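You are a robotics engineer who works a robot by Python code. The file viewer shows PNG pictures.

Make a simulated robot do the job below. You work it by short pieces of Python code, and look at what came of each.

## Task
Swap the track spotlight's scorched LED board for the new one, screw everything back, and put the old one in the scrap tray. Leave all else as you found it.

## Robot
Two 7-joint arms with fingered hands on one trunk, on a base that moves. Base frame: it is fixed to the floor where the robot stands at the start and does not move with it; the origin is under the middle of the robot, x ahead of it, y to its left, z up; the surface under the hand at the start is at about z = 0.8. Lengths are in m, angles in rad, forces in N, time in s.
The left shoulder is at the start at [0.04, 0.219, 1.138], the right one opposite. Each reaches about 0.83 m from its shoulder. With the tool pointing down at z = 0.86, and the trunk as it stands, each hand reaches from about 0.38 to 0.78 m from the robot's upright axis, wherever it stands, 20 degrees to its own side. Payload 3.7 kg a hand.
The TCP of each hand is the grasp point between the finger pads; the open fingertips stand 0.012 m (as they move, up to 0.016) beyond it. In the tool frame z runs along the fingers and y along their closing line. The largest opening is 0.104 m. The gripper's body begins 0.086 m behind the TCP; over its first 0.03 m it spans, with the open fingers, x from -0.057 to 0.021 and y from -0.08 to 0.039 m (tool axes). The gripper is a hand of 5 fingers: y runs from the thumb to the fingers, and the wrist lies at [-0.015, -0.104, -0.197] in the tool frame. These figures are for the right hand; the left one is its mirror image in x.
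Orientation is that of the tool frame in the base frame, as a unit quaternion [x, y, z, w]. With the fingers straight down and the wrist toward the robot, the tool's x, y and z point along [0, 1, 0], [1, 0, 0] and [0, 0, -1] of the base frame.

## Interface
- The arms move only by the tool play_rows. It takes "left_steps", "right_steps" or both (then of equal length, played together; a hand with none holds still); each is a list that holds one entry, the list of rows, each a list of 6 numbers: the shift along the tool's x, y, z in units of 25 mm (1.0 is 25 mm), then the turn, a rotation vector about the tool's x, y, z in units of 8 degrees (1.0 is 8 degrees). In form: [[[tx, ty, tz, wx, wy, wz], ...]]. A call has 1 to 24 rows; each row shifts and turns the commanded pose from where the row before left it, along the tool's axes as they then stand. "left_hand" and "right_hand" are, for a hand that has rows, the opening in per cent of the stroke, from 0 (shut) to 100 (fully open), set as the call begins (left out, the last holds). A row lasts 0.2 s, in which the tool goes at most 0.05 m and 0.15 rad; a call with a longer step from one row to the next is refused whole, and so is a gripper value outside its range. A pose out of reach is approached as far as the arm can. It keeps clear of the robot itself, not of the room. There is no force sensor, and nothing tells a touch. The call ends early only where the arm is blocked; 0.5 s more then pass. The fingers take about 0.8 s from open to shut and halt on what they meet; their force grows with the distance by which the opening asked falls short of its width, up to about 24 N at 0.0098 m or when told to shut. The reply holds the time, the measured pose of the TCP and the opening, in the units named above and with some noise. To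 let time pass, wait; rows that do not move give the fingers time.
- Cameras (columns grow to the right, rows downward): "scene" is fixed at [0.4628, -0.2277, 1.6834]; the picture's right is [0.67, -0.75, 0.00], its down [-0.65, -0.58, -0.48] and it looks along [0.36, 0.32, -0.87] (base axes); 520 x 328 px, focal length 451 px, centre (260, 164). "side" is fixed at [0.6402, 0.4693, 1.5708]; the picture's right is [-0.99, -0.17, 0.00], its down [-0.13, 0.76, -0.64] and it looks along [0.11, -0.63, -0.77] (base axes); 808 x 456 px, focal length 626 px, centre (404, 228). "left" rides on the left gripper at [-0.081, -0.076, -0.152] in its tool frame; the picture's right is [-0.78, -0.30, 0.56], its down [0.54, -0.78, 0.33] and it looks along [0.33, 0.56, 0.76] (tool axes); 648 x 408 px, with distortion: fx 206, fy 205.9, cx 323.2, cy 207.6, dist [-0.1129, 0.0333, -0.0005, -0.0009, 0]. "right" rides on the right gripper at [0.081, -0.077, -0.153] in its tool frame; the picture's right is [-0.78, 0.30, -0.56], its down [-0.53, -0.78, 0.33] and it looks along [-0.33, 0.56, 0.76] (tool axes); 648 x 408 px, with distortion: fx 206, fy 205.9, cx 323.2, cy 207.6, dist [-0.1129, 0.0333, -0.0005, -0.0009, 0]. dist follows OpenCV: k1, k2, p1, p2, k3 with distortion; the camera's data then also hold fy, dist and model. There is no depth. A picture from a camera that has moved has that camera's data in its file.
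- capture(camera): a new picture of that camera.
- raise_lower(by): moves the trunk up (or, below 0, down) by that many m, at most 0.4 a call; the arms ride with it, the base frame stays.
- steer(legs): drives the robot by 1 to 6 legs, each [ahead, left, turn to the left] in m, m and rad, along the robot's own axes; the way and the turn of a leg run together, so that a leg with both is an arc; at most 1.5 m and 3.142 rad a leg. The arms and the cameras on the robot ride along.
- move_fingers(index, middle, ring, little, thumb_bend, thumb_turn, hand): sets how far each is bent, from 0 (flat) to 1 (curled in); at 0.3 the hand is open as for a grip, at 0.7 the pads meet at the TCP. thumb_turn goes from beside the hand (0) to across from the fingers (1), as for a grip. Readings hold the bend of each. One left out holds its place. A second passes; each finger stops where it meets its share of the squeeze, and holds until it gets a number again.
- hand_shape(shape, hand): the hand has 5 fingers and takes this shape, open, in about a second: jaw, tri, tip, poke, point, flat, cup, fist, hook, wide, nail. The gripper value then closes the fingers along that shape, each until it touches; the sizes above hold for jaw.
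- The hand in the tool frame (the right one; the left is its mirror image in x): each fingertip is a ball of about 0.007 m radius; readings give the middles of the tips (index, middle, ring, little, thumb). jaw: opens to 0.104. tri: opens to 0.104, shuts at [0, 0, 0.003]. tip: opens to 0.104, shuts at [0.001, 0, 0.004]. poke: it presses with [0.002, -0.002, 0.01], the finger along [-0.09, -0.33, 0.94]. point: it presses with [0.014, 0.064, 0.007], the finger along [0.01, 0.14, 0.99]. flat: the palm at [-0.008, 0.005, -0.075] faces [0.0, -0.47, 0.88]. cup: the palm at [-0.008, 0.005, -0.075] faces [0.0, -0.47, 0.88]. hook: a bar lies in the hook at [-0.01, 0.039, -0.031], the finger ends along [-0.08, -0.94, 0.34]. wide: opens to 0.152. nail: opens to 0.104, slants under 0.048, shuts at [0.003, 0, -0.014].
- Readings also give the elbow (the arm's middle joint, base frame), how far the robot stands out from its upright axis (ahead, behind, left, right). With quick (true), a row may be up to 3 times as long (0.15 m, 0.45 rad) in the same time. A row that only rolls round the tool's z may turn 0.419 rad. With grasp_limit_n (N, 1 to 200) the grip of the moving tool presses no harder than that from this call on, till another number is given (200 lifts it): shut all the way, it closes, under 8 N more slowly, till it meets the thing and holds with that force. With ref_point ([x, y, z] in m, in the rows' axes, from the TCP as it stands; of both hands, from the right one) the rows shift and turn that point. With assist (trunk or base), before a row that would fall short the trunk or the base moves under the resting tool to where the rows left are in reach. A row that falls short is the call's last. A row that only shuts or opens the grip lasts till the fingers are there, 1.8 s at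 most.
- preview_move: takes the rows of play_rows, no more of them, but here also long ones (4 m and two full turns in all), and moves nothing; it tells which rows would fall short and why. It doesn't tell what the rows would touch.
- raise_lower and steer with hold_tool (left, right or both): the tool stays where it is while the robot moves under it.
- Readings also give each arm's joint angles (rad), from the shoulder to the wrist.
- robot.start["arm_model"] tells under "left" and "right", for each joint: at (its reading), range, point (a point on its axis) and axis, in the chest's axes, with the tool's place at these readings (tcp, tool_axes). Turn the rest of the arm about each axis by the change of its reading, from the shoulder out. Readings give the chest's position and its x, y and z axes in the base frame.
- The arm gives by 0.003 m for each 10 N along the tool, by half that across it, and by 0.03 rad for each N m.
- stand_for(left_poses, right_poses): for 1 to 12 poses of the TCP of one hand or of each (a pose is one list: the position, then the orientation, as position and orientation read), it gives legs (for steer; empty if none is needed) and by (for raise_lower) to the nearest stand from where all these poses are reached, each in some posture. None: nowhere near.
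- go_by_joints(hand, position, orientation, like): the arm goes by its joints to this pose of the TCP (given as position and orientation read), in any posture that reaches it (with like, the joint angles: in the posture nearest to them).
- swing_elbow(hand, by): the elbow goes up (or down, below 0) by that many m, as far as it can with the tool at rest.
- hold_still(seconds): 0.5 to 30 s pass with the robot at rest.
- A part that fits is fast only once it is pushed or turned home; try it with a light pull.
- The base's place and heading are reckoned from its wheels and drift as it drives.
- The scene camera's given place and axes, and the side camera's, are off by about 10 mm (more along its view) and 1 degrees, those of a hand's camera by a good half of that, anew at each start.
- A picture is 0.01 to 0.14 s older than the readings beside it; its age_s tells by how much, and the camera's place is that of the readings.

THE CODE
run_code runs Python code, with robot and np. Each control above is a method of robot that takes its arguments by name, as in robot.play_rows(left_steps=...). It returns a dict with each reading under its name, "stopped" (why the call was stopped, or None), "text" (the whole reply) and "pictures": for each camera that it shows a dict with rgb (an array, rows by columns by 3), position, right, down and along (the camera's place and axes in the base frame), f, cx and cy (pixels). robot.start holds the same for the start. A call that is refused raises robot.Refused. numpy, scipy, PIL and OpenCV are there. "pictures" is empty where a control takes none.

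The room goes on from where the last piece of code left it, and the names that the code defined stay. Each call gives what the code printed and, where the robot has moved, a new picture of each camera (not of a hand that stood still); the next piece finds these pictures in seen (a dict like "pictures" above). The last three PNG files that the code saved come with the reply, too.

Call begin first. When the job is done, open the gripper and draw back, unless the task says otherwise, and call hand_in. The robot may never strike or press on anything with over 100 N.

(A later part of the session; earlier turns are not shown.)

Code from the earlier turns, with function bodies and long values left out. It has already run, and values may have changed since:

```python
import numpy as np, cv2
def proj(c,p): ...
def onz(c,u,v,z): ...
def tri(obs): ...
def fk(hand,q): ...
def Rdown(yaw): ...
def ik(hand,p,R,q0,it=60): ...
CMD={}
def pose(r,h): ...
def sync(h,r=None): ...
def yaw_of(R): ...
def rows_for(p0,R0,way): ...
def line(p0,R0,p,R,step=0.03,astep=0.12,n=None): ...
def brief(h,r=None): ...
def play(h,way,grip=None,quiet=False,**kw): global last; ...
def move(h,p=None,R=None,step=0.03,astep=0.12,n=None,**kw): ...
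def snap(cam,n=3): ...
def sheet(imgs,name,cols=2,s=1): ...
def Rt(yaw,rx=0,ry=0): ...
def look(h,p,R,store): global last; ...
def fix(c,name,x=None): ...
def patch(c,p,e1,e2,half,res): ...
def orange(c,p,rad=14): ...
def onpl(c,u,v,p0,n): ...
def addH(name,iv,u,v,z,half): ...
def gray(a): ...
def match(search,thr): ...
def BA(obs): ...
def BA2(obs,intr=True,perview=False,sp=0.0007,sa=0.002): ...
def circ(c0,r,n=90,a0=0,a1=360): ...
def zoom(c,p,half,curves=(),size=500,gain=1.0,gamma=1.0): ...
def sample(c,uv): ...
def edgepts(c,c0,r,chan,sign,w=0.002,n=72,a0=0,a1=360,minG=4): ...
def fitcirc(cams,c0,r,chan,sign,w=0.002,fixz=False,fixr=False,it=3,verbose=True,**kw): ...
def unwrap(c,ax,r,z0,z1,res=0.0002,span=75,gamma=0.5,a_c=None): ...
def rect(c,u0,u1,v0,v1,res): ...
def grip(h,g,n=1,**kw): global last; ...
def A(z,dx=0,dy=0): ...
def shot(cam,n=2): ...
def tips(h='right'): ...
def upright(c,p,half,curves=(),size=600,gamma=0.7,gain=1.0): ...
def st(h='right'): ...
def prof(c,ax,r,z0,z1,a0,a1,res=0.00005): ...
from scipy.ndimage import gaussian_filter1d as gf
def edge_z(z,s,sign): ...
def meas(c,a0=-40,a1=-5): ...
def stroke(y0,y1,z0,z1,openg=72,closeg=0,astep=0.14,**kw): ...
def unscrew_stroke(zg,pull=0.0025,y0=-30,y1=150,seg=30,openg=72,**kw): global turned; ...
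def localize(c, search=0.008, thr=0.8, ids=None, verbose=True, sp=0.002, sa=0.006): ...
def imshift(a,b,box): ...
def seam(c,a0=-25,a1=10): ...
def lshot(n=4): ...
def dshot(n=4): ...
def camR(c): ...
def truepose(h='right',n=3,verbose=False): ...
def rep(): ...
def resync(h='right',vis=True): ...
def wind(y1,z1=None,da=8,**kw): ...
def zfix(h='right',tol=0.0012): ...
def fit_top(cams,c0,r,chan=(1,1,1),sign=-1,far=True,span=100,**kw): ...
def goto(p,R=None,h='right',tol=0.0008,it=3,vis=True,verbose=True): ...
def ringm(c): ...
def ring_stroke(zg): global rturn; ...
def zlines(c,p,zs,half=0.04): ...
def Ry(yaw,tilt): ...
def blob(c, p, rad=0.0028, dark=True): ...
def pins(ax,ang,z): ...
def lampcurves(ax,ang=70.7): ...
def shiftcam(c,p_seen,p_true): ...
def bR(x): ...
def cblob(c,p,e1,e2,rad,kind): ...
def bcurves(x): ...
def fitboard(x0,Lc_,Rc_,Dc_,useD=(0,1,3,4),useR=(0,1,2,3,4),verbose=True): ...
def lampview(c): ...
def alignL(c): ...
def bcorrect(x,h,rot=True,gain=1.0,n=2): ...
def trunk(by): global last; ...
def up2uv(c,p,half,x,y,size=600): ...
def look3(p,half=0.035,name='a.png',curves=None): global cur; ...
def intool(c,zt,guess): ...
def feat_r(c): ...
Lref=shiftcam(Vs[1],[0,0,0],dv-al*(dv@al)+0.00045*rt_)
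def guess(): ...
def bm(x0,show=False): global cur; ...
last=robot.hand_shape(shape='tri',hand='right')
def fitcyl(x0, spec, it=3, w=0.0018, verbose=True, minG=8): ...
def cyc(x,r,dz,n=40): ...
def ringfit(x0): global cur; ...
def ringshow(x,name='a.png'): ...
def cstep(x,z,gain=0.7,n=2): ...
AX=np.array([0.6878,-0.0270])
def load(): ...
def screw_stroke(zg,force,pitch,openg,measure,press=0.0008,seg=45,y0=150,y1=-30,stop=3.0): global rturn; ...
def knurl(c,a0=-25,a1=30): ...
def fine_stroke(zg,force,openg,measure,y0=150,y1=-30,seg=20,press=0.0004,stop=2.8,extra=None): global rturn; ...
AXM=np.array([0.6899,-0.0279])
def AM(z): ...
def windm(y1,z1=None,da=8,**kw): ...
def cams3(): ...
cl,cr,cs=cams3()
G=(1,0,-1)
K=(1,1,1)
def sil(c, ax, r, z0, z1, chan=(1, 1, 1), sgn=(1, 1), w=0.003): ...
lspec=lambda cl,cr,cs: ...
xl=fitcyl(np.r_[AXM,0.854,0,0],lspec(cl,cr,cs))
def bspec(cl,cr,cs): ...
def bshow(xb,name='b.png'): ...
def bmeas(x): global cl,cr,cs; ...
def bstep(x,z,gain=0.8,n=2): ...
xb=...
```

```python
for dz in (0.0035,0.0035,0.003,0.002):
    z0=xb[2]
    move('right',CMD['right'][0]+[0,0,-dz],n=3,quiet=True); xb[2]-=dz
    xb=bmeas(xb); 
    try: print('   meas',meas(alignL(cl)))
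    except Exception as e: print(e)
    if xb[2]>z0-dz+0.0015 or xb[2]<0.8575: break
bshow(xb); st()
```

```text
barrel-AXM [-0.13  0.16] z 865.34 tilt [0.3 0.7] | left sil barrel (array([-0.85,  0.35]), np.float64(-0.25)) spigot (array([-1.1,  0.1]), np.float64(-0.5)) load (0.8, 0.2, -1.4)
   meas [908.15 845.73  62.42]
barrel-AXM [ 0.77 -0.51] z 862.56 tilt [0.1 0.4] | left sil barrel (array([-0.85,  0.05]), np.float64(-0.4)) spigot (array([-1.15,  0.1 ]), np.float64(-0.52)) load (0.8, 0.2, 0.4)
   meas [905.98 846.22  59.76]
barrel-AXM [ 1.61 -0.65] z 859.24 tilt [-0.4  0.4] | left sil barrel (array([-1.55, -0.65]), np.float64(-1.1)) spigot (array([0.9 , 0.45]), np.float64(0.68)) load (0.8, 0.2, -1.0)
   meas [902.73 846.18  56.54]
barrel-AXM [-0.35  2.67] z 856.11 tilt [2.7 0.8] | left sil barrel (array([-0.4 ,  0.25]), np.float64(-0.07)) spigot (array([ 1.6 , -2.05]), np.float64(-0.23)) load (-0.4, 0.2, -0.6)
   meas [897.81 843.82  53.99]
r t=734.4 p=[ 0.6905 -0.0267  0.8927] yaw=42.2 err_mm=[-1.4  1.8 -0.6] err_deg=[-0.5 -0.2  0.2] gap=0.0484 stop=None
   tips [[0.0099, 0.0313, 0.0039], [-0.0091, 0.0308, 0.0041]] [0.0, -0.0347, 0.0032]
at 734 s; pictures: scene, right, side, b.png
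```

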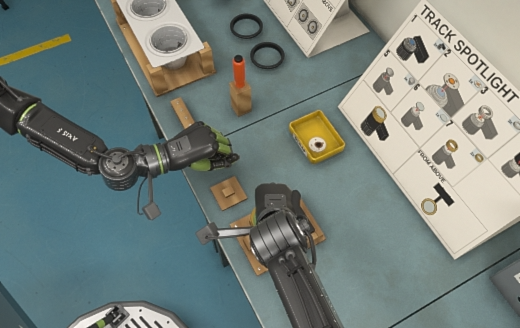

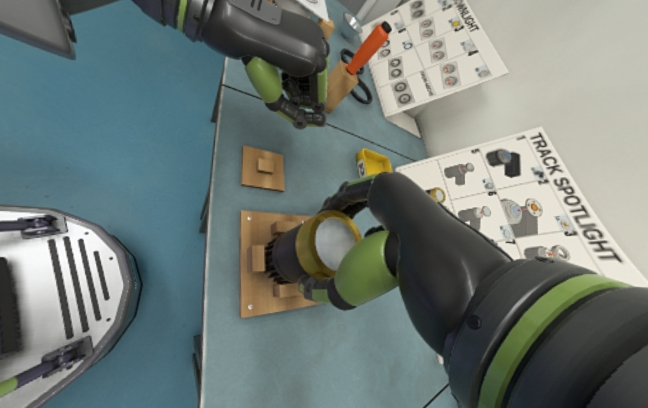

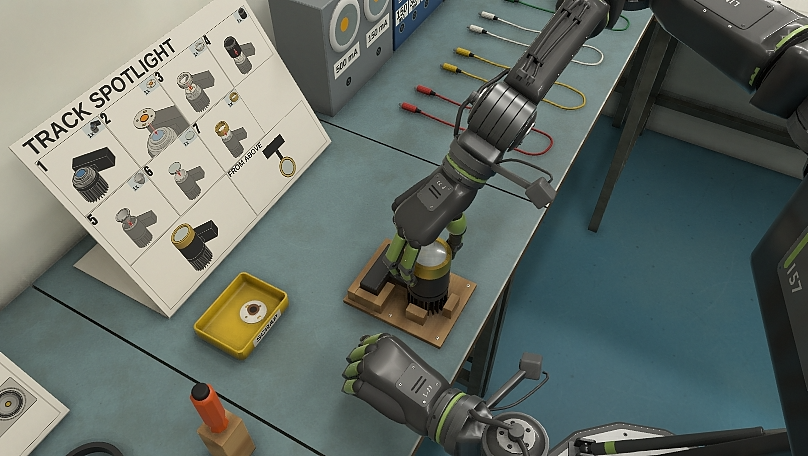

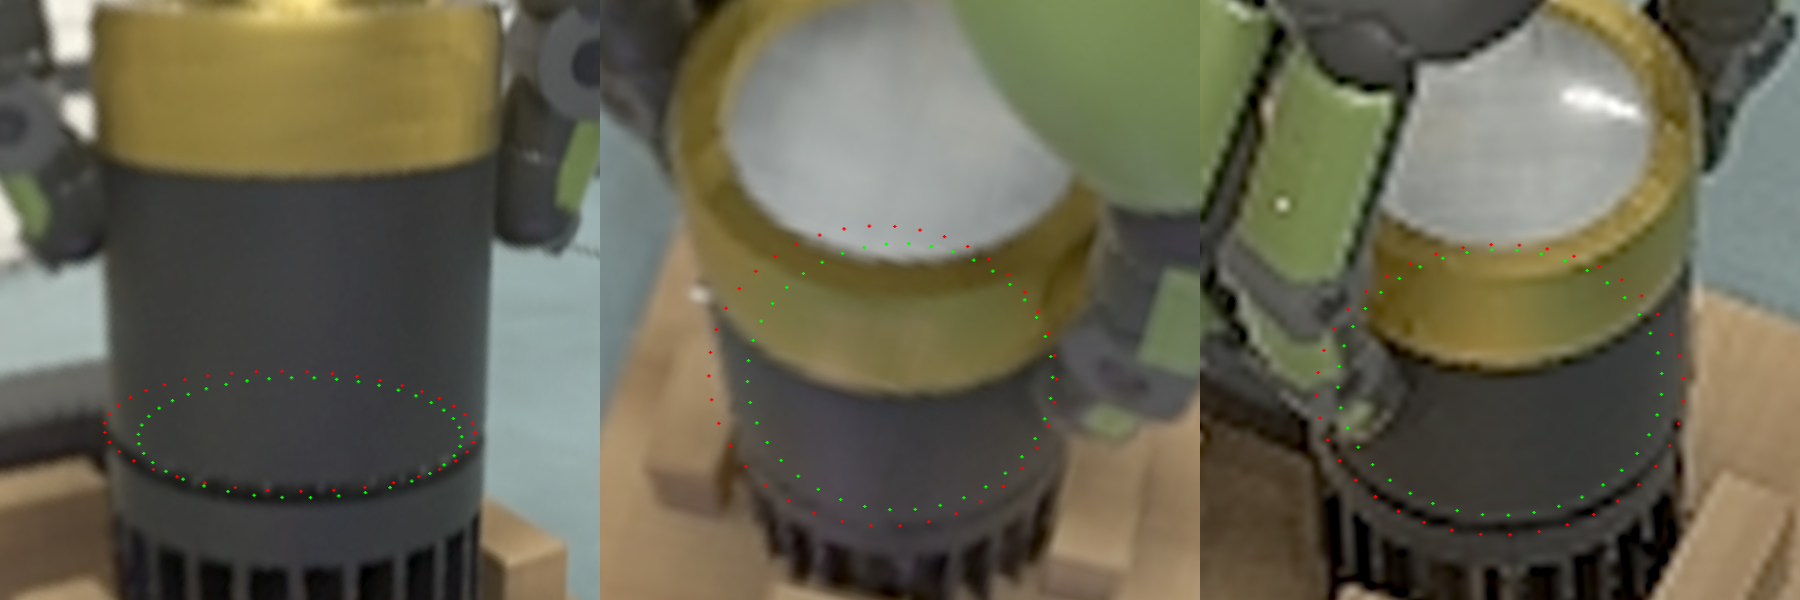

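```python
def M(n=3):
    c=alignL(lshot(n)); return meas(c), seam(c)
print(M())
p0=CMD['right'][0].copy(); print(p0)
bturn=0
for y in (18,-6,-30):
    k=(42-y)/72
    play('right',line(*CMD['right'],np.r_[p0[:2]*(1-k*0.5)+AXM*k*0.5,p0[2]-0.0008*k],Rdown(y),0.03,0.14,None),quiet=True); bturn+=24
    print(bturn,tuple(map(float,load())),M())
st()
```

```text
(array([897.81, 843.78,  54.02]), (np.float64(1.79), np.float64(854.1)))
[ 0.6919 -0.0285  0.8933]
24 (-0.4, 0.1, -1.1) (array([898.31, 844.11,  54.21]), (np.float64(1.31), np.float64(854.3)))
48 (-1.1, 0.2, 0.6) (array([898.34, 844.07,  54.27]), (np.float64(1.42), np.float64(854.3)))
72 (-1.2, 0.0, 0.5) (array([898.61, 844.27,  54.34]), (np.float64(1.36), np.float64(854.4)))
r t=737.2 p=[ 0.6904 -0.0267  0.893 ] yaw=-30.0 err_mm=[-0.5  1.5  0.5] err_deg=[-0.3 -0.   0. ] gap=0.0486 stop=None
   tips [[0.0099, 0.0313, 0.0039], [-0.0084, 0.0315, 0.0037]] [-0.0004, -0.0334, 0.0029]
at 737 s; pictures: scene, right, side
```

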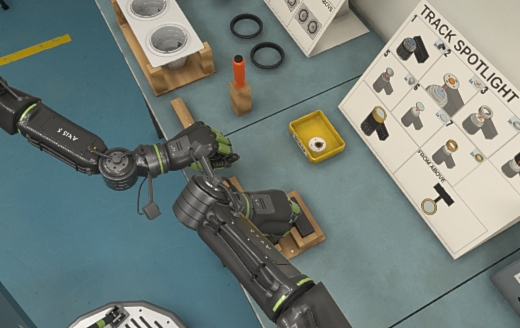

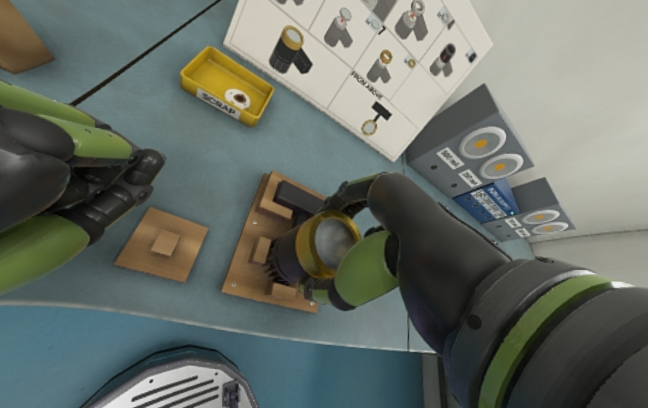

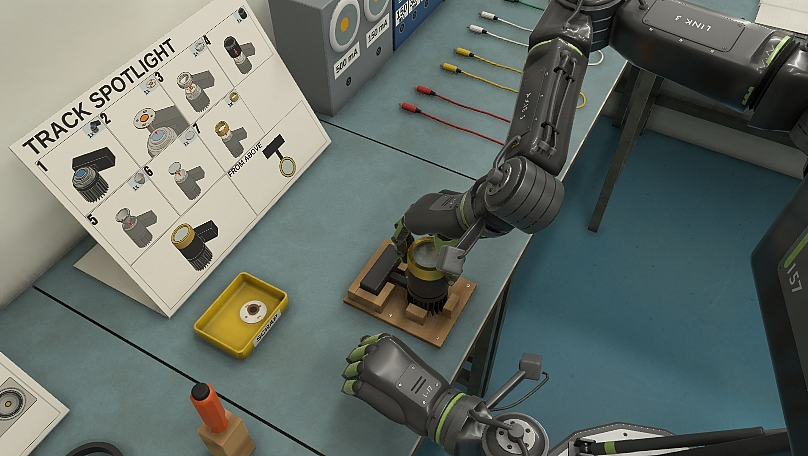

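```python
def bstroke(zg=0.8912,force=12,y0=150,y1=-30,seg=45,press=0.0008,stop=4.5,meas_all=False):
    global bturn
    grip('right',74,n=2,grasp_limit_n=200); windm(55,zg); zfix(); print('open',*M())
    windm(y0,zg)
    grip('right',0,n=3,grasp_limit_n=force); l0=load(); y=y0; print(' grip',tuple(map(float,l0)))
    while y-seg>=y1:
        y-=seg; bturn+=seg
        ok=windm(y,zg-press-0.00075*(y0-y)/360); l=load()
        print(' ',bturn,y,tuple(map(float,l)),*(M() if (y==60 or y==15 or (meas_all and y<=80)) else ()))
        if not ok or abs(l[0]-l0[0])>stop or l[1]-l0[1]>0.9 or l[2]>4: st(); return True
    st(); return False
def M(n=3):
    c=alignL(lshot(n)); return meas(c), tuple(map(float,seam(c)))
bstroke()
```

```text
zfix -3.0
open [898.24 844.11  54.13] (1.52, 854.4)
 grip (-0.4, 0.1, 1.3)
  117 105 (-1.6, 0.3, 0.4)
  162 60 (-0.5, 0.2, 2.1) [897.61 843.99  53.63] (1.59, 854.3)
  207 15 (-0.6, 0.1, 1.3) [898.1  844.06  54.04] (1.32, 854.3)
  252 -30 (-0.6, 0.3, 2.8)
r t=754.4 p=[ 0.6903 -0.0258  0.8928] yaw=-29.7 err_mm=[0.4 2.1 2.8] err_deg=[-0.  -0.4  0.3] gap=0.0492 stop=None
   tips [[0.0083, 0.0305, 0.0041], [-0.0089, 0.0317, 0.0037]] [-0.0009, -0.0337, 0.0028]
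at 754 s; pictures: scene, side
```

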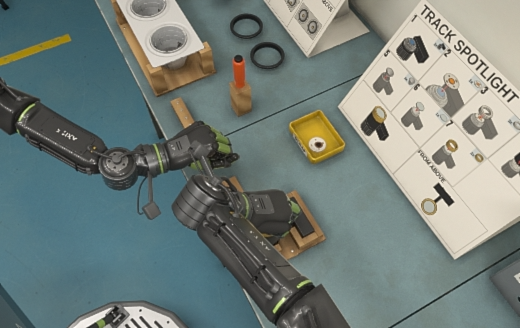

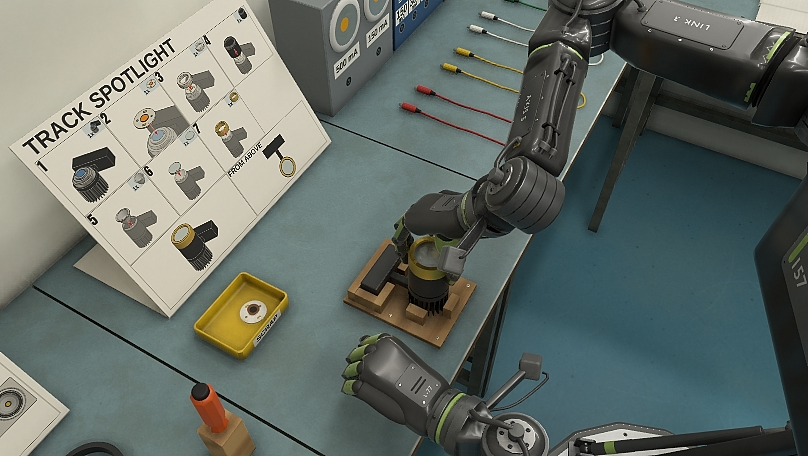

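```python
bstroke()
grip('right',74,n=2,grasp_limit_n=200); windm(55,0.8912); print('open',*M(4))
c=alignL(lshot(4)); sheet([upright(c,A(0.875),0.045),upright(dshot(4),AM(0.875),0.045)],'a.png',2)
```

```text
zfix 2.2
open [897.9  844.22  53.68] (1.18, 854.4)
 grip (-0.5, 0.3, 1.2)
  297 105 (-0.5, 0.1, 1.2)
  342 60 (-0.4, 0.6, 1.1) [897.36 844.05  53.32] (1.45, 854.3)
  387 15 (-0.4, 0.4, 1.1) [897.79 844.32  53.48] (1.33, 854.5)
  432 -30 (-0.4, 0.3, 1.1)
r t=769.9 p=[ 0.6893 -0.0276  0.8911] yaw=-29.7 err_mm=[-0.6  0.3  1.1] err_deg=[-0.3 -0.6  0.3] gap=0.0497 stop=None
   tips [[0.0088, 0.0322, 0.0034], [-0.0091, 0.0321, 0.0041]] [-0.0005, -0.0343, 0.0025]
open [897.41 844.33  53.08] (1.23, 854.4)
at 774 s; pictures: scene, right, side, a.png
```

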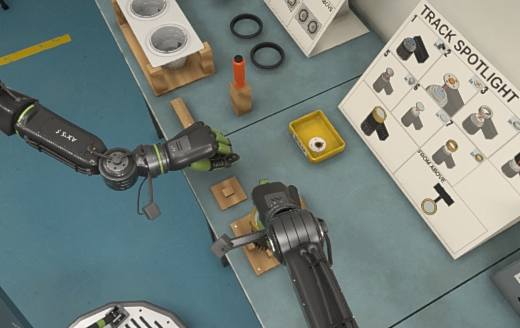

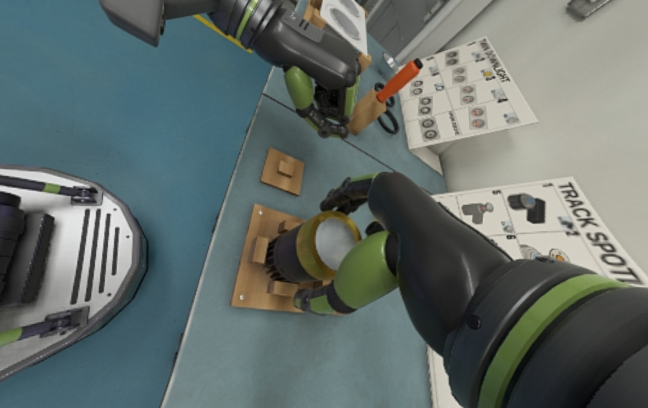

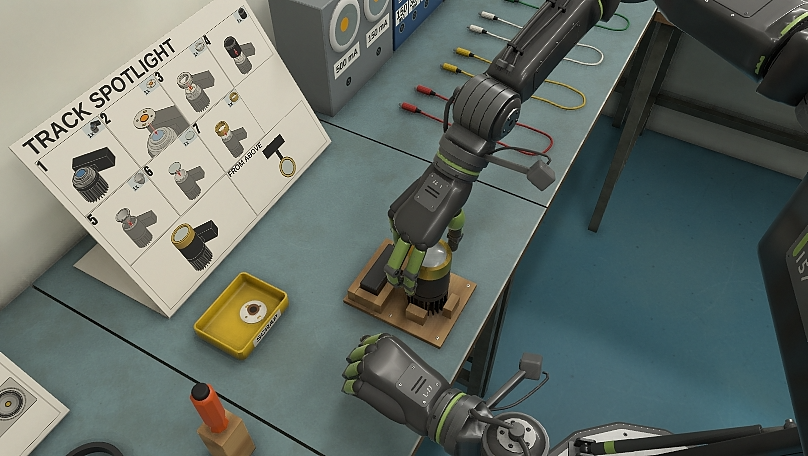

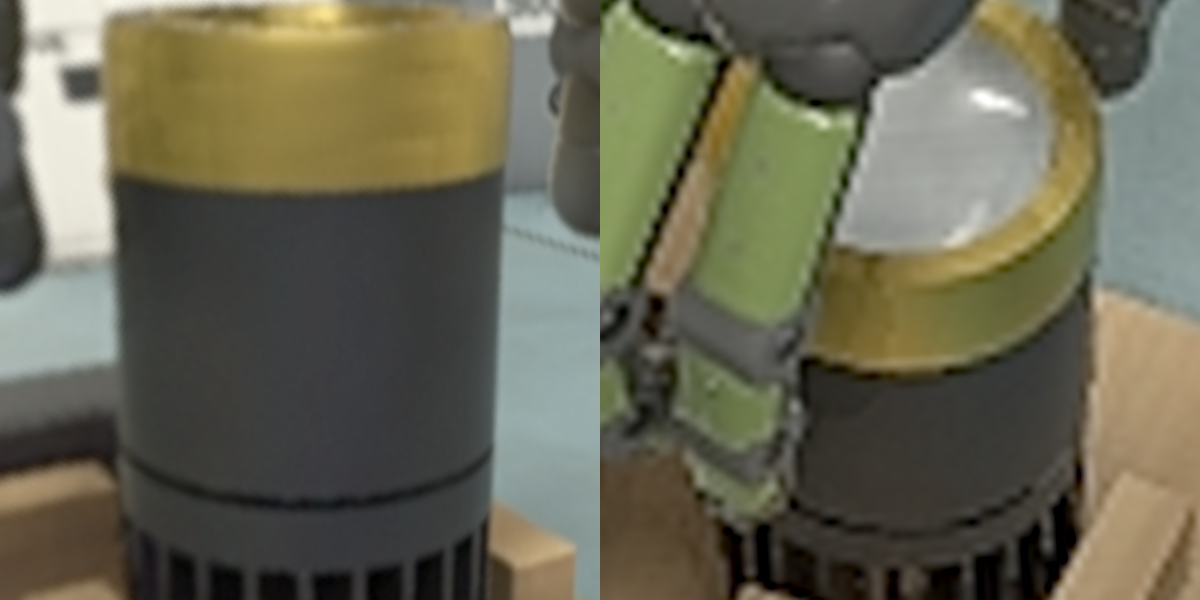

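```python
for k in range(2):
    if bstroke(0.8908): print('hit'); break
else:
    grip('right',74,n=2,grasp_limit_n=200); windm(55,0.8908); print('open',*M(4))
c=alignL(lshot(4)); sheet([upright(c,A(0.875),0.045),upright(dshot(4),AM(0.875),0.045)],'a.png',2)
```

```text
open [897.37 844.28  53.09] (1.16, 854.4)
 grip (-0.4, 0.4, 1.5)
  477 105 (-1.1, 0.3, 1.8)
  522 60 (-0.4, 0.2, 1.9) [897.51 844.5   53.01] (1.02, 854.5)
  567 15 (-0.4, 0.4, 2.0) [897.92 844.59  53.33] (1.07, 854.6)
  612 -30 (-1.1, 0.4, 2.1)
r t=786.0 p=[ 0.6899 -0.0267  0.8917] yaw=-29.6 err_mm=[0.  1.2 2.1] err_deg=[-0.3 -0.3  0.4] gap=0.0498 stop=None
   tips [[0.0093, 0.0322, 0.0043], [-0.0088, 0.0321, 0.0034]] [-0.0009, -0.0343, 0.0027]
open [897.5 844.7  52.8] (0.92, 854.6)
 grip (0.4, 0.3, 0.7)
  657 105 (0.4, 0.5, 2.6)
  702 60 (2.4, 0.3, 1.4) [897.35 844.85  52.5 ] (0.83, 854.6)
  747 15 (0.6, 0.4, 1.8) [897.73 845.06  52.66] (0.68, 854.8)
  792 -30 (0.6, 0.3, 1.4)
r t=802.5 p=[ 0.6895 -0.0264  0.891 ] yaw=-29.7 err_mm=[-0.4  1.5  1.4] err_deg=[0.1 0.1 0.3] gap=0.0488 stop=None
   tips [[0.0089, 0.0309, 0.0045], [-0.0097, 0.032, 0.0047]] [0.0002, -0.0341, 0.0029]
open [897.58 845.14  52.43] (0.53, 854.8)
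at 807 s; pictures: scene, side, a.png
```

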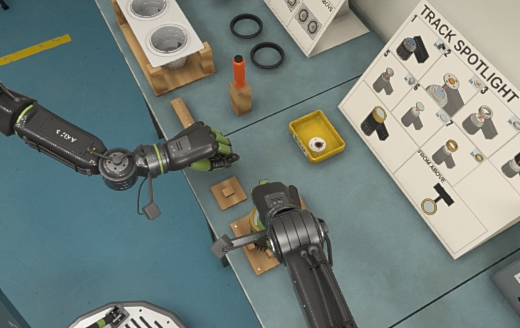

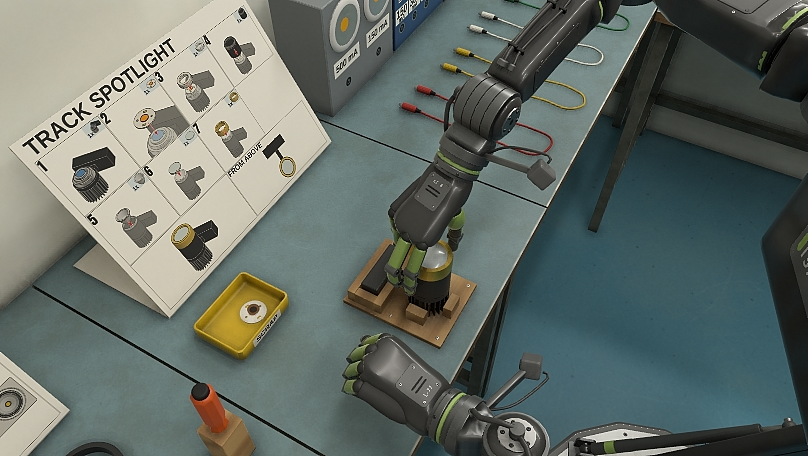

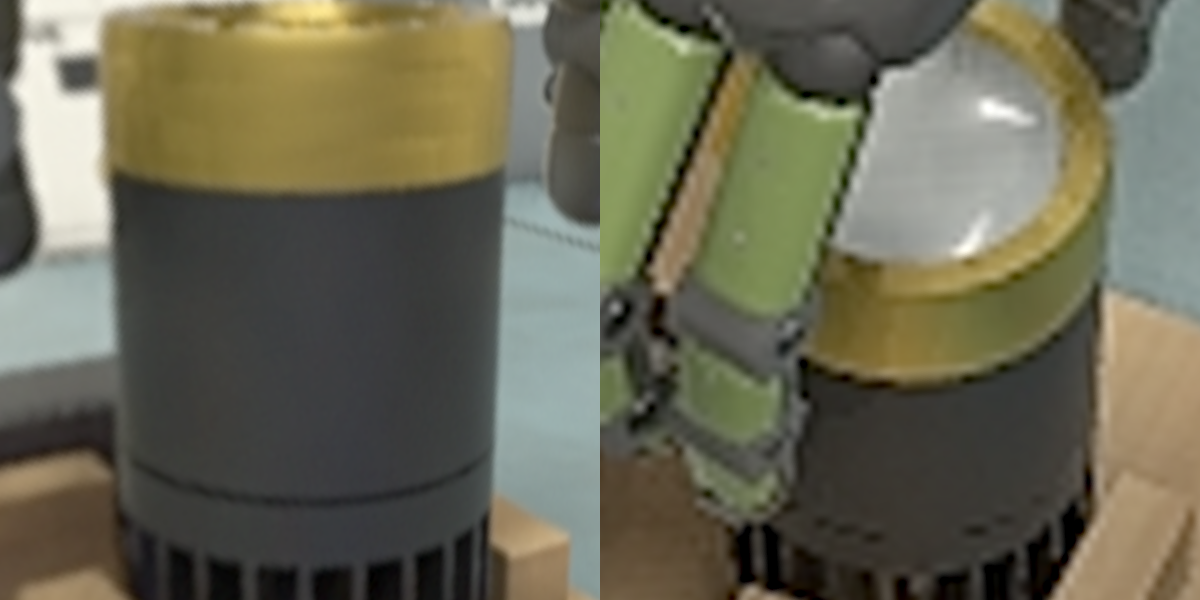

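```python
def lampaxis(z=0.8555):
    cl,cr,cs=cams3()
    spec=[(cl,0.029,0.042,'near',(-60,60),-1,G),(cs,0.029,0.042,'near',(-10,70),-1,G),(cr,0.029,0.042,'near',(-70,40),-1,G),(cs,0.0222,0.061,'near',(0,90),1,G),(cr,0.0222,0.061,'near',(-80,50),1,G)]
    b=fitcirc([cr],[*AXM,z+0.061],0.0222,[1,0,-1],1,w=0.003,fixz=True)
    print('left sil',sil(cl,AXM,0.028,0.862,0.88,w=0.004))
    return b
b=lampaxis(); print(np.round((b[:2]-AXM)*1000,2))
```

```text
circle [ 0.6868 -0.0276  0.9165  0.0215] n 63 med 0.3
left sil (array([-0.33,  1.53]), np.float64(0.6), array([-0.75, -0.67]))
[-3.14  0.35]
at 807 s; pictures: none, as the robot has not moved
```

```python
AXM=np.array([0.6883,-0.0277])
hit=bstroke(0.8903,force=13,seg=30,meas_all=True)
print(hit)
```

```text
zfix 2.7
open [897.6  845.12  52.48] (0.58, 854.9)
 grip (-0.2, 0.4, -0.7)
  822 120 (-1.1, 0.6, 0.1)
  852 90 (-0.3, 0.3, 0.4)
  882 60 (-0.3, 0.7, 0.1) [897.27 845.34  51.93] (0.38, 854.8)
  912 30 (0.2, 0.7, 0.3) [898.09 845.5   52.59] (0.41, 855.1)
  942 0 (0.4, 0.6, 0.2) [897.83 845.63  52.21] (0.45, 855.2)
  972 -30 (-0.4, 0.5, 0.6) [897.96 845.86  52.1 ] (0.32, 855.3)
r t=819.9 p=[ 0.6871 -0.0275  0.8897] yaw=-29.5 err_mm=[-1.2  0.2  0.6] err_deg=[-0.3 -0.4  0.5] gap=0.049 stop=None
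   tips [[0.0091, 0.0309, 0.0041], [-0.0087, 0.032, 0.0045]] [-0.0002, -0.0343, 0.0034]
False
at 820 s; pictures: scene, right, side
```

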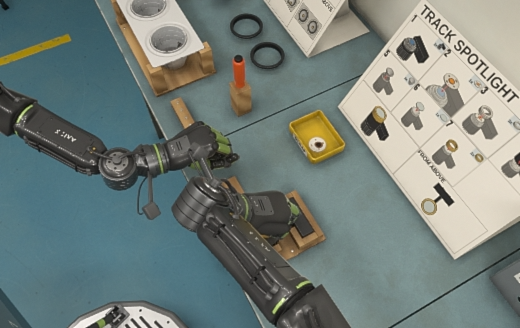

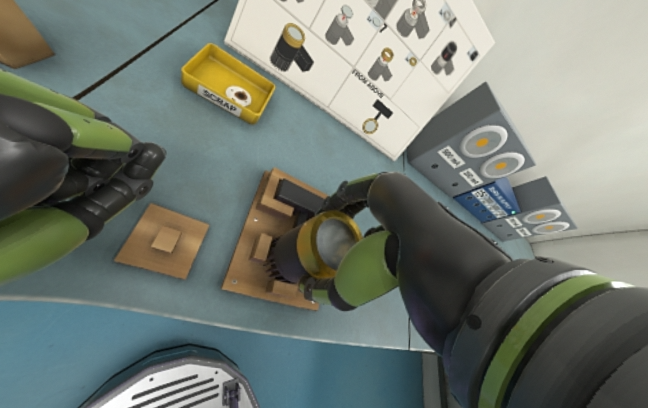

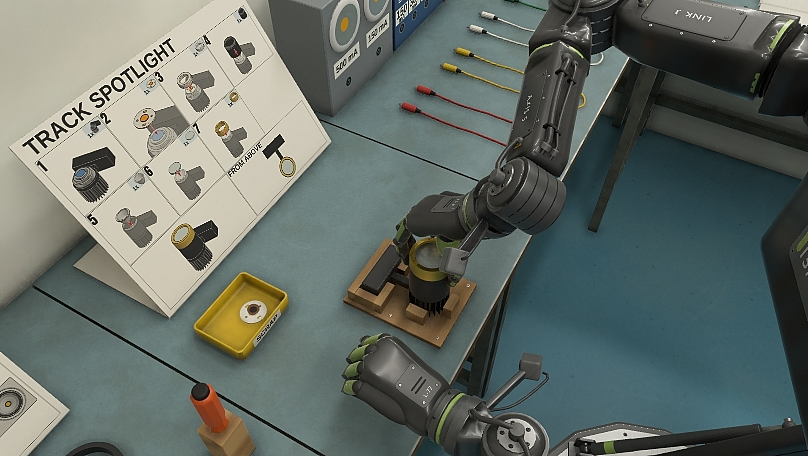

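```python
hit=bstroke(0.8900,force=14,seg=12,meas_all=True,press=0.0004,stop=4.0)
print(hit)
```

```text
open [897.47 845.73  51.74] (0.31, 855.1)
 grip (-0.5, 0.7, -0.1)
  984 138 (-0.7, 0.7, -0.7)
  996 126 (-0.7, 0.5, 0.1)
  1008 114 (-0.7, 0.7, 0.1)
  1020 102 (1.2, 0.6, 0.2)
  1032 90 (1.2, 0.7, 0.2)
  1044 78 (0.5, 0.7, 0.2) [897.88 846.05  51.83] (0.12, 855.5)
  1056 66 (0.3, 0.5, 0.2) [897.99 846.26  51.72] (0.14, 855.6)
  1068 54 (-0.1, 0.7, 1.6) [897.83 846.19  51.64] (0.07, 855.5)
  1080 42 (-3.2, 1.2, -0.1) [897.65 846.05  51.6 ] (0.16, 855.3)
  1092 30 (-3.6, 1.2, 1.0) [897.74 846.21  51.53] (-0.02, 855.4)
  1104 18 (-2.0, 1.3, 0.6) [898.13 846.31  51.83] (0.04, 855.4)
  1116 6 (-2.6, 0.8, -0.0) [897.84 846.33  51.51] (0.04, 855.5)
  1128 -6 (-1.8, 1.2, -0.8) [897.74 846.08  51.66] (0.13, 855.3)
  1140 -18 (-3.6, 1.1, 1.7) [897.1  846.23  50.86] (0.06, 855.2)
  1152 -30 (-4.8, 1.2, 1.4) [896.9  846.15  50.76] (-0.17, 855.0)
r t=842.9 p=[ 0.685  -0.0337  0.8906] yaw=-28.8 err_mm=[-3.3 -6.   1.4] err_deg=[-0.6 -0.3  1.2] gap=0.0438 stop=None
   tips [[0.0065, 0.031, 0.0043], [-0.0105, 0.0248, 0.0027]] [-0.0068, -0.0285, 0.002]
True
at 843 s; pictures: scene, right, side
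```

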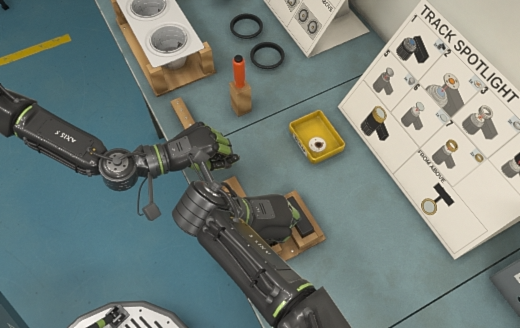

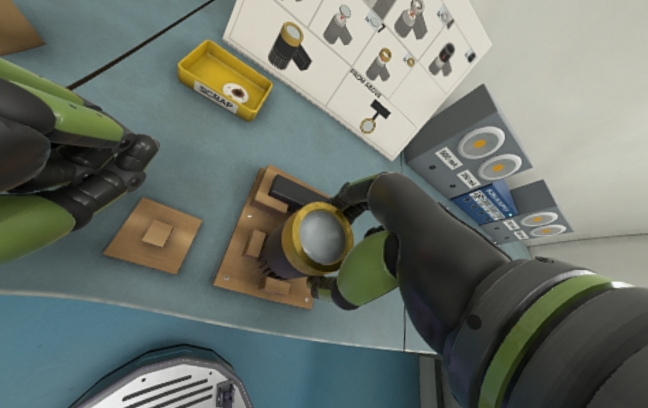

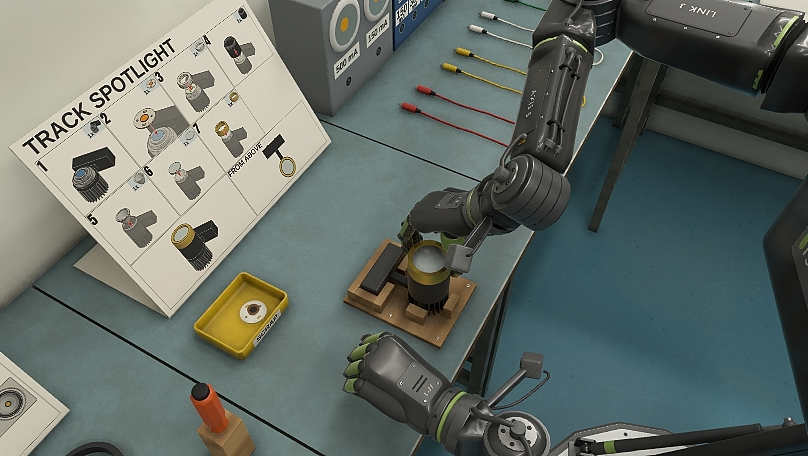

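```python
grip('right',85,n=4,grasp_limit_n=200); brief('right')
windm(50,0.891); zfix()
print('open',*M(4))
b=lampaxis(); print(np.round((b[:2]-AXM)*1000,2))
c=alignL(lshot(4)); sheet([upright(c,A(0.875),0.055),upright(Lref,A(0.875),0.055),upright(dshot(4),AM(0.86),0.07)],'a.png',3)
```

```text
r t=844.6 p=[ 0.6879 -0.0271  0.8894] yaw=-29.3 err_mm=[-0.4  0.6  0.2] err_deg=[-0.2 -0.5  0.7] gap=0.0912 stop=None
open [897.76 846.4   51.36] (0.05, 855.6)
circle [ 0.686  -0.0275  0.9165  0.0213] n 62 med 0.36
left sil (array([-1.73, -0.27]), np.float64(-1.0), array([-0.75, -0.66]))
[-2.29  0.21]
at 847 s; pictures: scene, right, side, a.png
```

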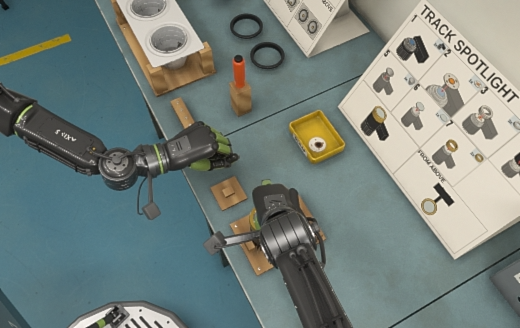

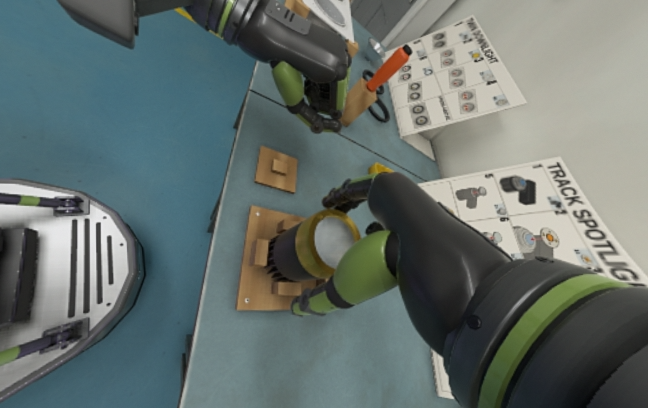

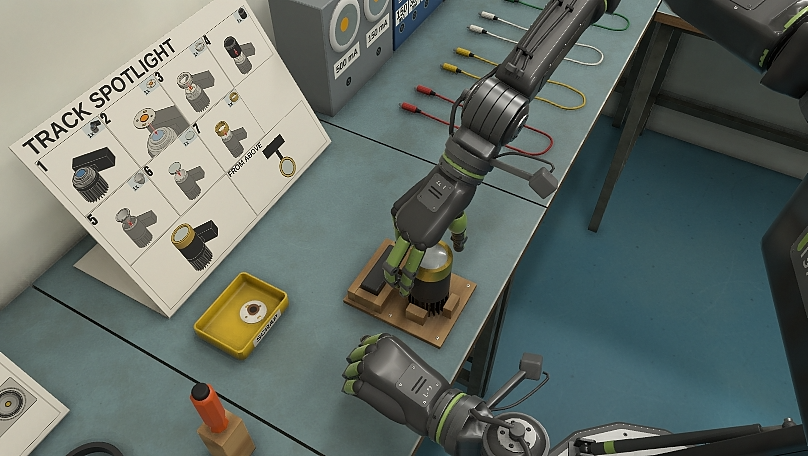

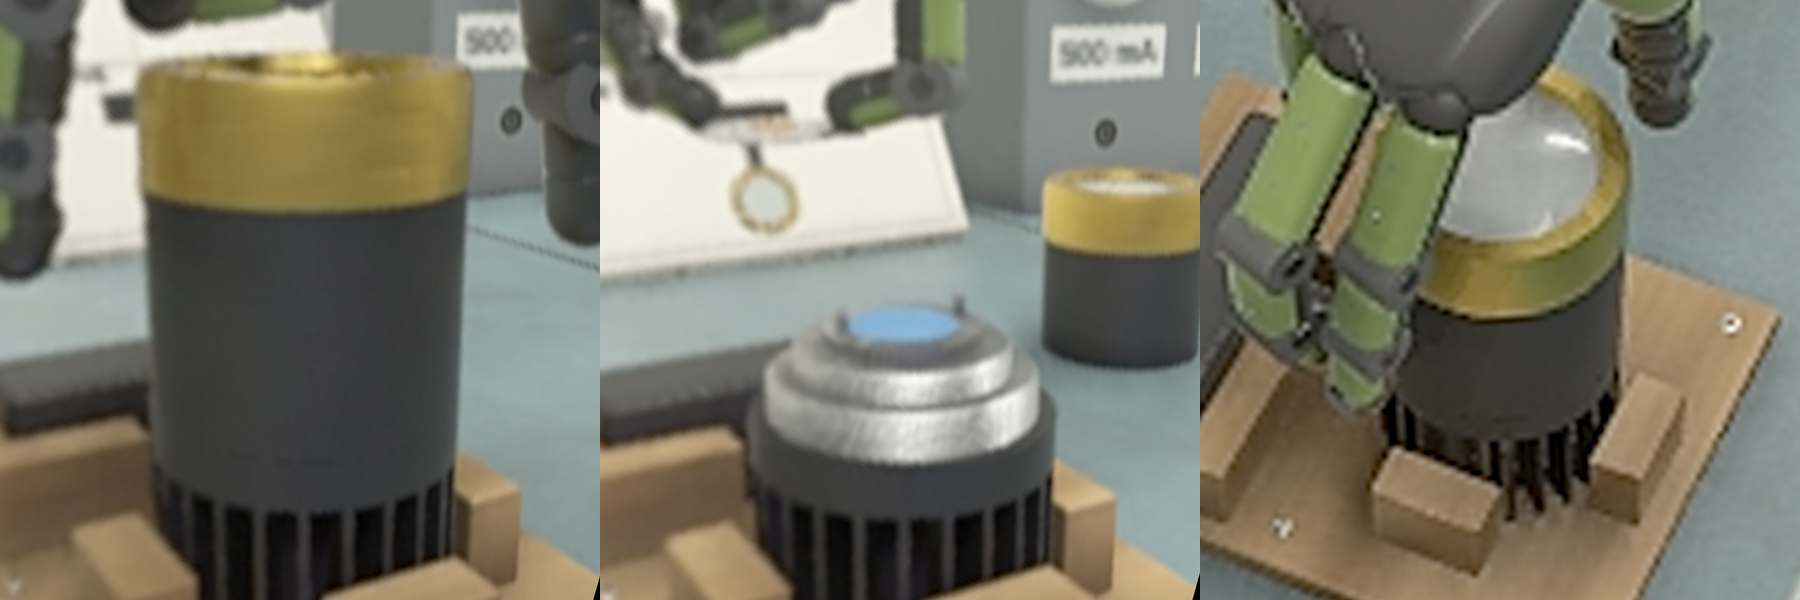

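```python
AXM=np.array([0.6878,-0.0273])
grip('right',74,n=2,grasp_limit_n=200); windm(70,0.8895)
grip('right',0,n=3,grasp_limit_n=22); l0=load(); print(tuple(map(float,l0)),*M())
y=70
for k in range(4):
    y-=6; ok=windm(y,0.8890); l=load(); print(y,tuple(map(float,l)),*M()); brief('right')
    e=pose(last,'right')[0]-CMD['right'][0]
    if not ok or abs(l[0]-l0[0])>7 or np.linalg.norm(e[:2])>0.005: break
st()
grip('right',85,n=4,grasp_limit_n=200)
move('right',AM(0.97),40,step=0.012)
move('right',[0.66,-0.2,1.03],20)
cs=dshot(4); s0=robot.start['pictures']['side']['rgb']
sheet([s0[220:360,330:490],cs['rgb'][220:360,330:490].astype(np.uint8)],'a.png',2,5)
```

```text
(0.1, 0.3, -0.6) [897.87 846.55  51.32] (0.0, 855.8)
64 (-3.3, 0.8, 0.8) [897.06 845.98  51.08] (0.03, 855.0)
r t=853.3 p=[ 0.688  -0.0275  0.8898] yaw=64.8 err_mm=[ 0.2 -0.2  0.8] err_deg=[-0.1 -0.1  0.8] gap=0.0459 stop=None
58 (-7.6, 1.3, 1.1) [897.15 846.03  51.12] (-0.01, 855.0)
r t=853.9 p=[ 0.6871 -0.025   0.8901] yaw=59.3 err_mm=[-0.7  2.3  1.1] err_deg=[ 0.3 -0.3  1.3] gap=0.0448 stop=None
r t=853.9 p=[ 0.6871 -0.025   0.8901] yaw=59.3 err_mm=[-0.7  2.3  1.1] err_deg=[ 0.3 -0.3  1.3] gap=0.0448 stop=None
   tips [[0.01, 0.0311, 0.0041], [-0.0073, 0.0328, 0.005]] [-0.0063, -0.0328, 0.0016]
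r t=858.2 p=[ 0.6876 -0.0265  0.9713] yaw=40.6 err_mm=[-0.2  0.8  1.3] err_deg=[-0.1 -0.3  0.6] gap=0.0873 stop=None
r t=860.0 p=[ 0.6613 -0.2009  1.0307] yaw=20.6 err_mm=[ 1.3 -0.9  0.7] err_deg=[ 0.1 -0.2  0.6] gap=0.0873 stop=None
at 860 s; pictures: scene, right, side, a.png
```

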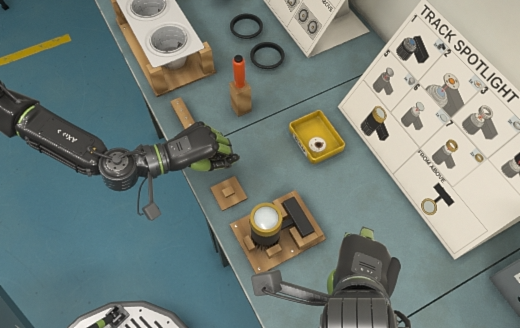

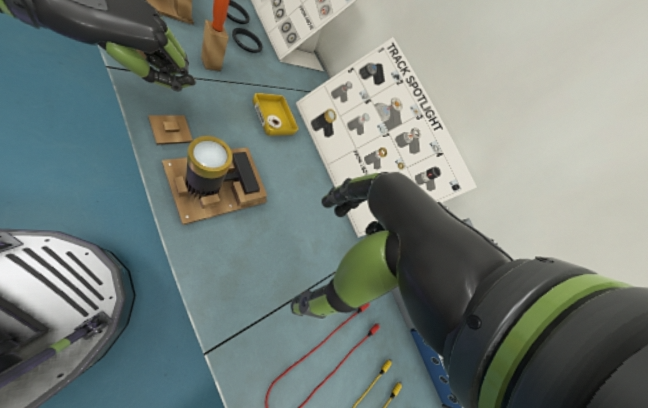

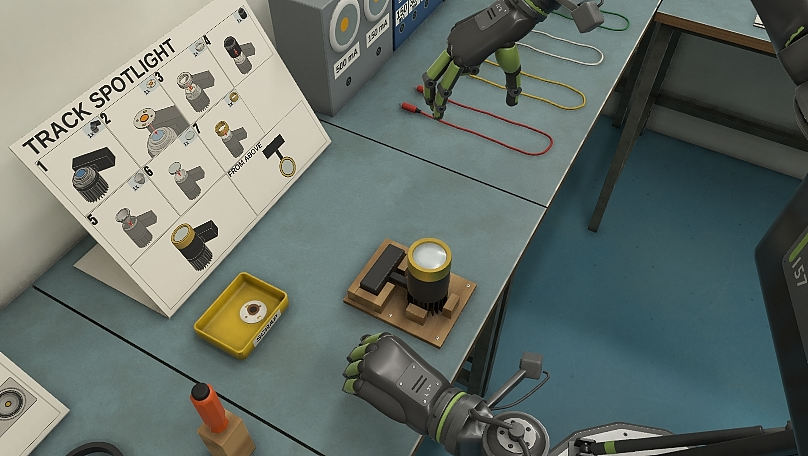

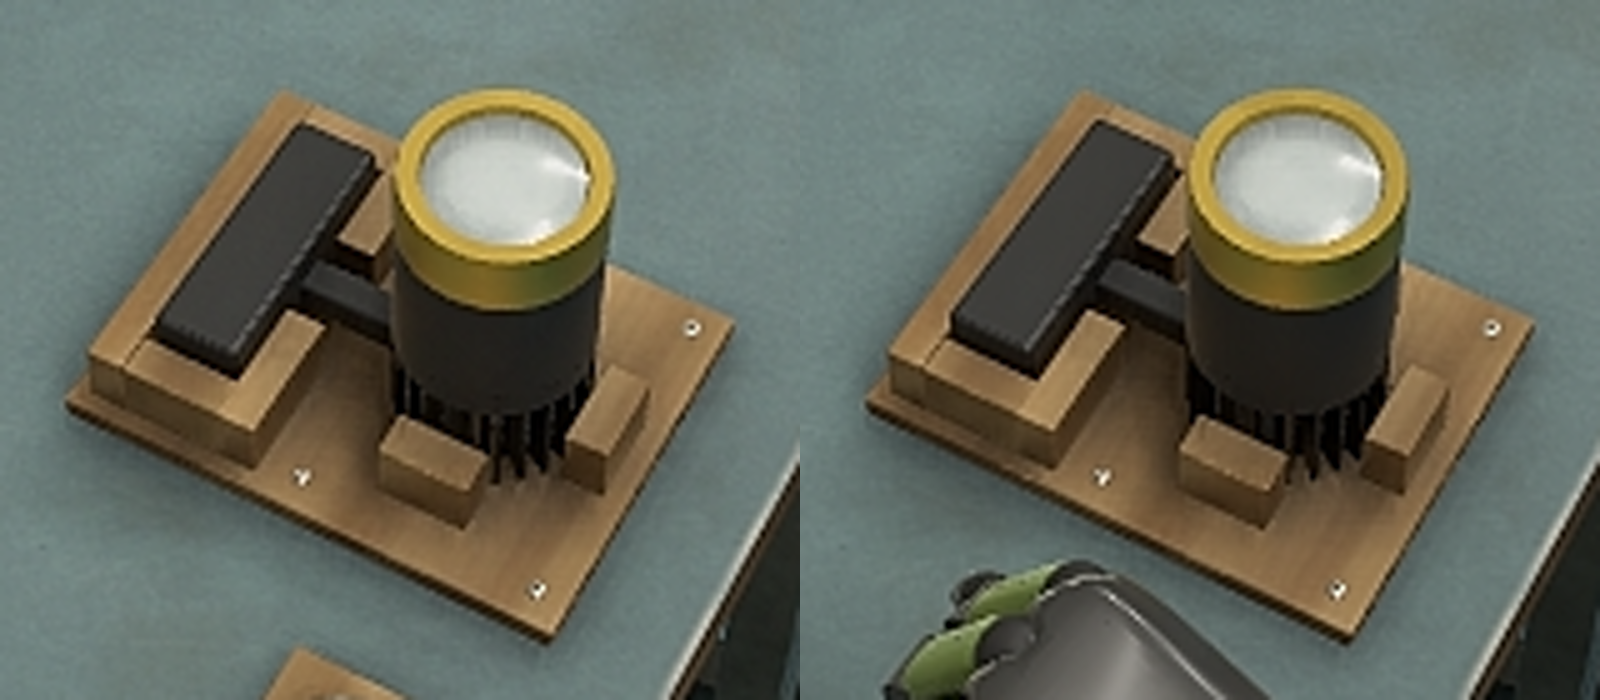

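```python
b=fitcirc([dshot(4)],[*AXM,0.9155],0.0222,[1,0,-1],1,w=0.003,fixz=True)
b=fit_top([dshot(4)],[*AXM,0.9155],0.0287,chan=(1,0,-1),sign=-1,fixz=True)
b0=fit_top([dict(dshot(1),rgb=s0)],[*AXM,0.9155],0.0287,chan=(1,0,-1),sign=-1,fixz=True)
AXM=AX+(b[:2]-b0[:2]); print(AXM)
move('right',AM(0.98),66,quiet=True); move('right',AM(0.93),66,step=0.012,quiet=True)
goto(AM(0.9085),66,it=2)
def btex(c,a0=-50,a1=50):
    d=c['position'][:2]-AXM; ac=np.arctan2(d[1],d[0]); a=ac+np.radians(np.arange(a0,a1,0.2)); z=np.arange(0.9165,0.886,-0.0001)
    A_,Z=np.meshgrid(a,z); pts=np.stack([AXM[0]+0.029*np.cos(A_),AXM[1]+0.029*np.sin(A_),Z],-1)
    s=sample(c,proj(c,pts.reshape(-1,3)).reshape(*A_.shape,2)).mean(2); s=s/gf(s,40,axis=1)
    return np.repeat(np.clip(128+(s-1)*1500,0,255).astype(np.uint8)[...,None],3,2)
T=[btex(lshot(8))]
grip('right',74,n=2,grasp_limit_n=200); grip('right',0,n=3,grasp_limit_n=20); l0=load(); st()
y=66
for k in range(4):
    y-=6; ok=windm(y,0.9081); l=load(); print(y,tuple(map(float,l))); brief('right')
    e=pose(last,'right')[0]-CMD['right'][0]
    if not ok or abs(l[0]-l0[0])>6 or np.linalg.norm(e[:2])>0.005: break
grip('right',85,n=4,grasp_limit_n=200); windm(66,0.9085)
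T.append(btex(lshot(8))); sheet(T,'a.png',1,1.5); print(*M(4))
```

```text
circle [ 0.6898 -0.0259  0.9155  0.0221] n 74 med 0.42
circle [689.65 -27.45 915.5   28.46] n 50 med 0.2
circle [688.13 -27.35 915.5   28.35] n 52 med 0.29
[ 0.6893 -0.0271]
  goto err [-0.4 -0.4  3. ] [-0.18 -0.25  0.38]
  goto err [ 1.2  1.9 -1.2] [-0.16 -0.27  0.36]
r t=868.6 p=[ 0.6905 -0.0258  0.9069] yaw=66.3 err_mm=[ 1.2  1.3 -1.6] err_deg=[-0.2 -0.3  0.3] gap=0.0486 stop=None
   tips [[0.0089, 0.0324, 0.0032], [-0.0083, 0.0316, 0.0034]] [0.0003, -0.0338, 0.0033]
60 (-4.8, 0.6, 0.4)
r t=869.2 p=[ 0.6882 -0.0253  0.9085] yaw=60.6 err_mm=[-1.1  1.8  0.4] err_deg=[-0.1 -0.2  0.6] gap=0.0475 stop=None
54 (-5.4, 1.3, 0.1)
r t=870.1 p=[ 0.6883 -0.0253  0.9082] yaw=55.3 err_mm=[-1.   1.8  0.1] err_deg=[-0.  -0.1  1.3] gap=0.046 stop=None
48 (-4.6, 1.5, -2.5)
r t=870.8 p=[ 0.6885 -0.0235  0.9056] yaw=49.5 err_mm=[-0.8  3.6 -2.5] err_deg=[0.3 0.1 1.5] gap=0.0461 stop=None
42 (14.3, 1.5, 1.2)
r t=871.5 p=[ 0.6881 -0.0211  0.9093] yaw=43.5 err_mm=[-1.2  6.   1.2] err_deg=[ 0.3 -0.1  1.5] gap=0.0436 stop=None
[897.02 846.22  50.8 ] (0.05, 855.3)
at 875 s; pictures: scene, right, side, a.png
```

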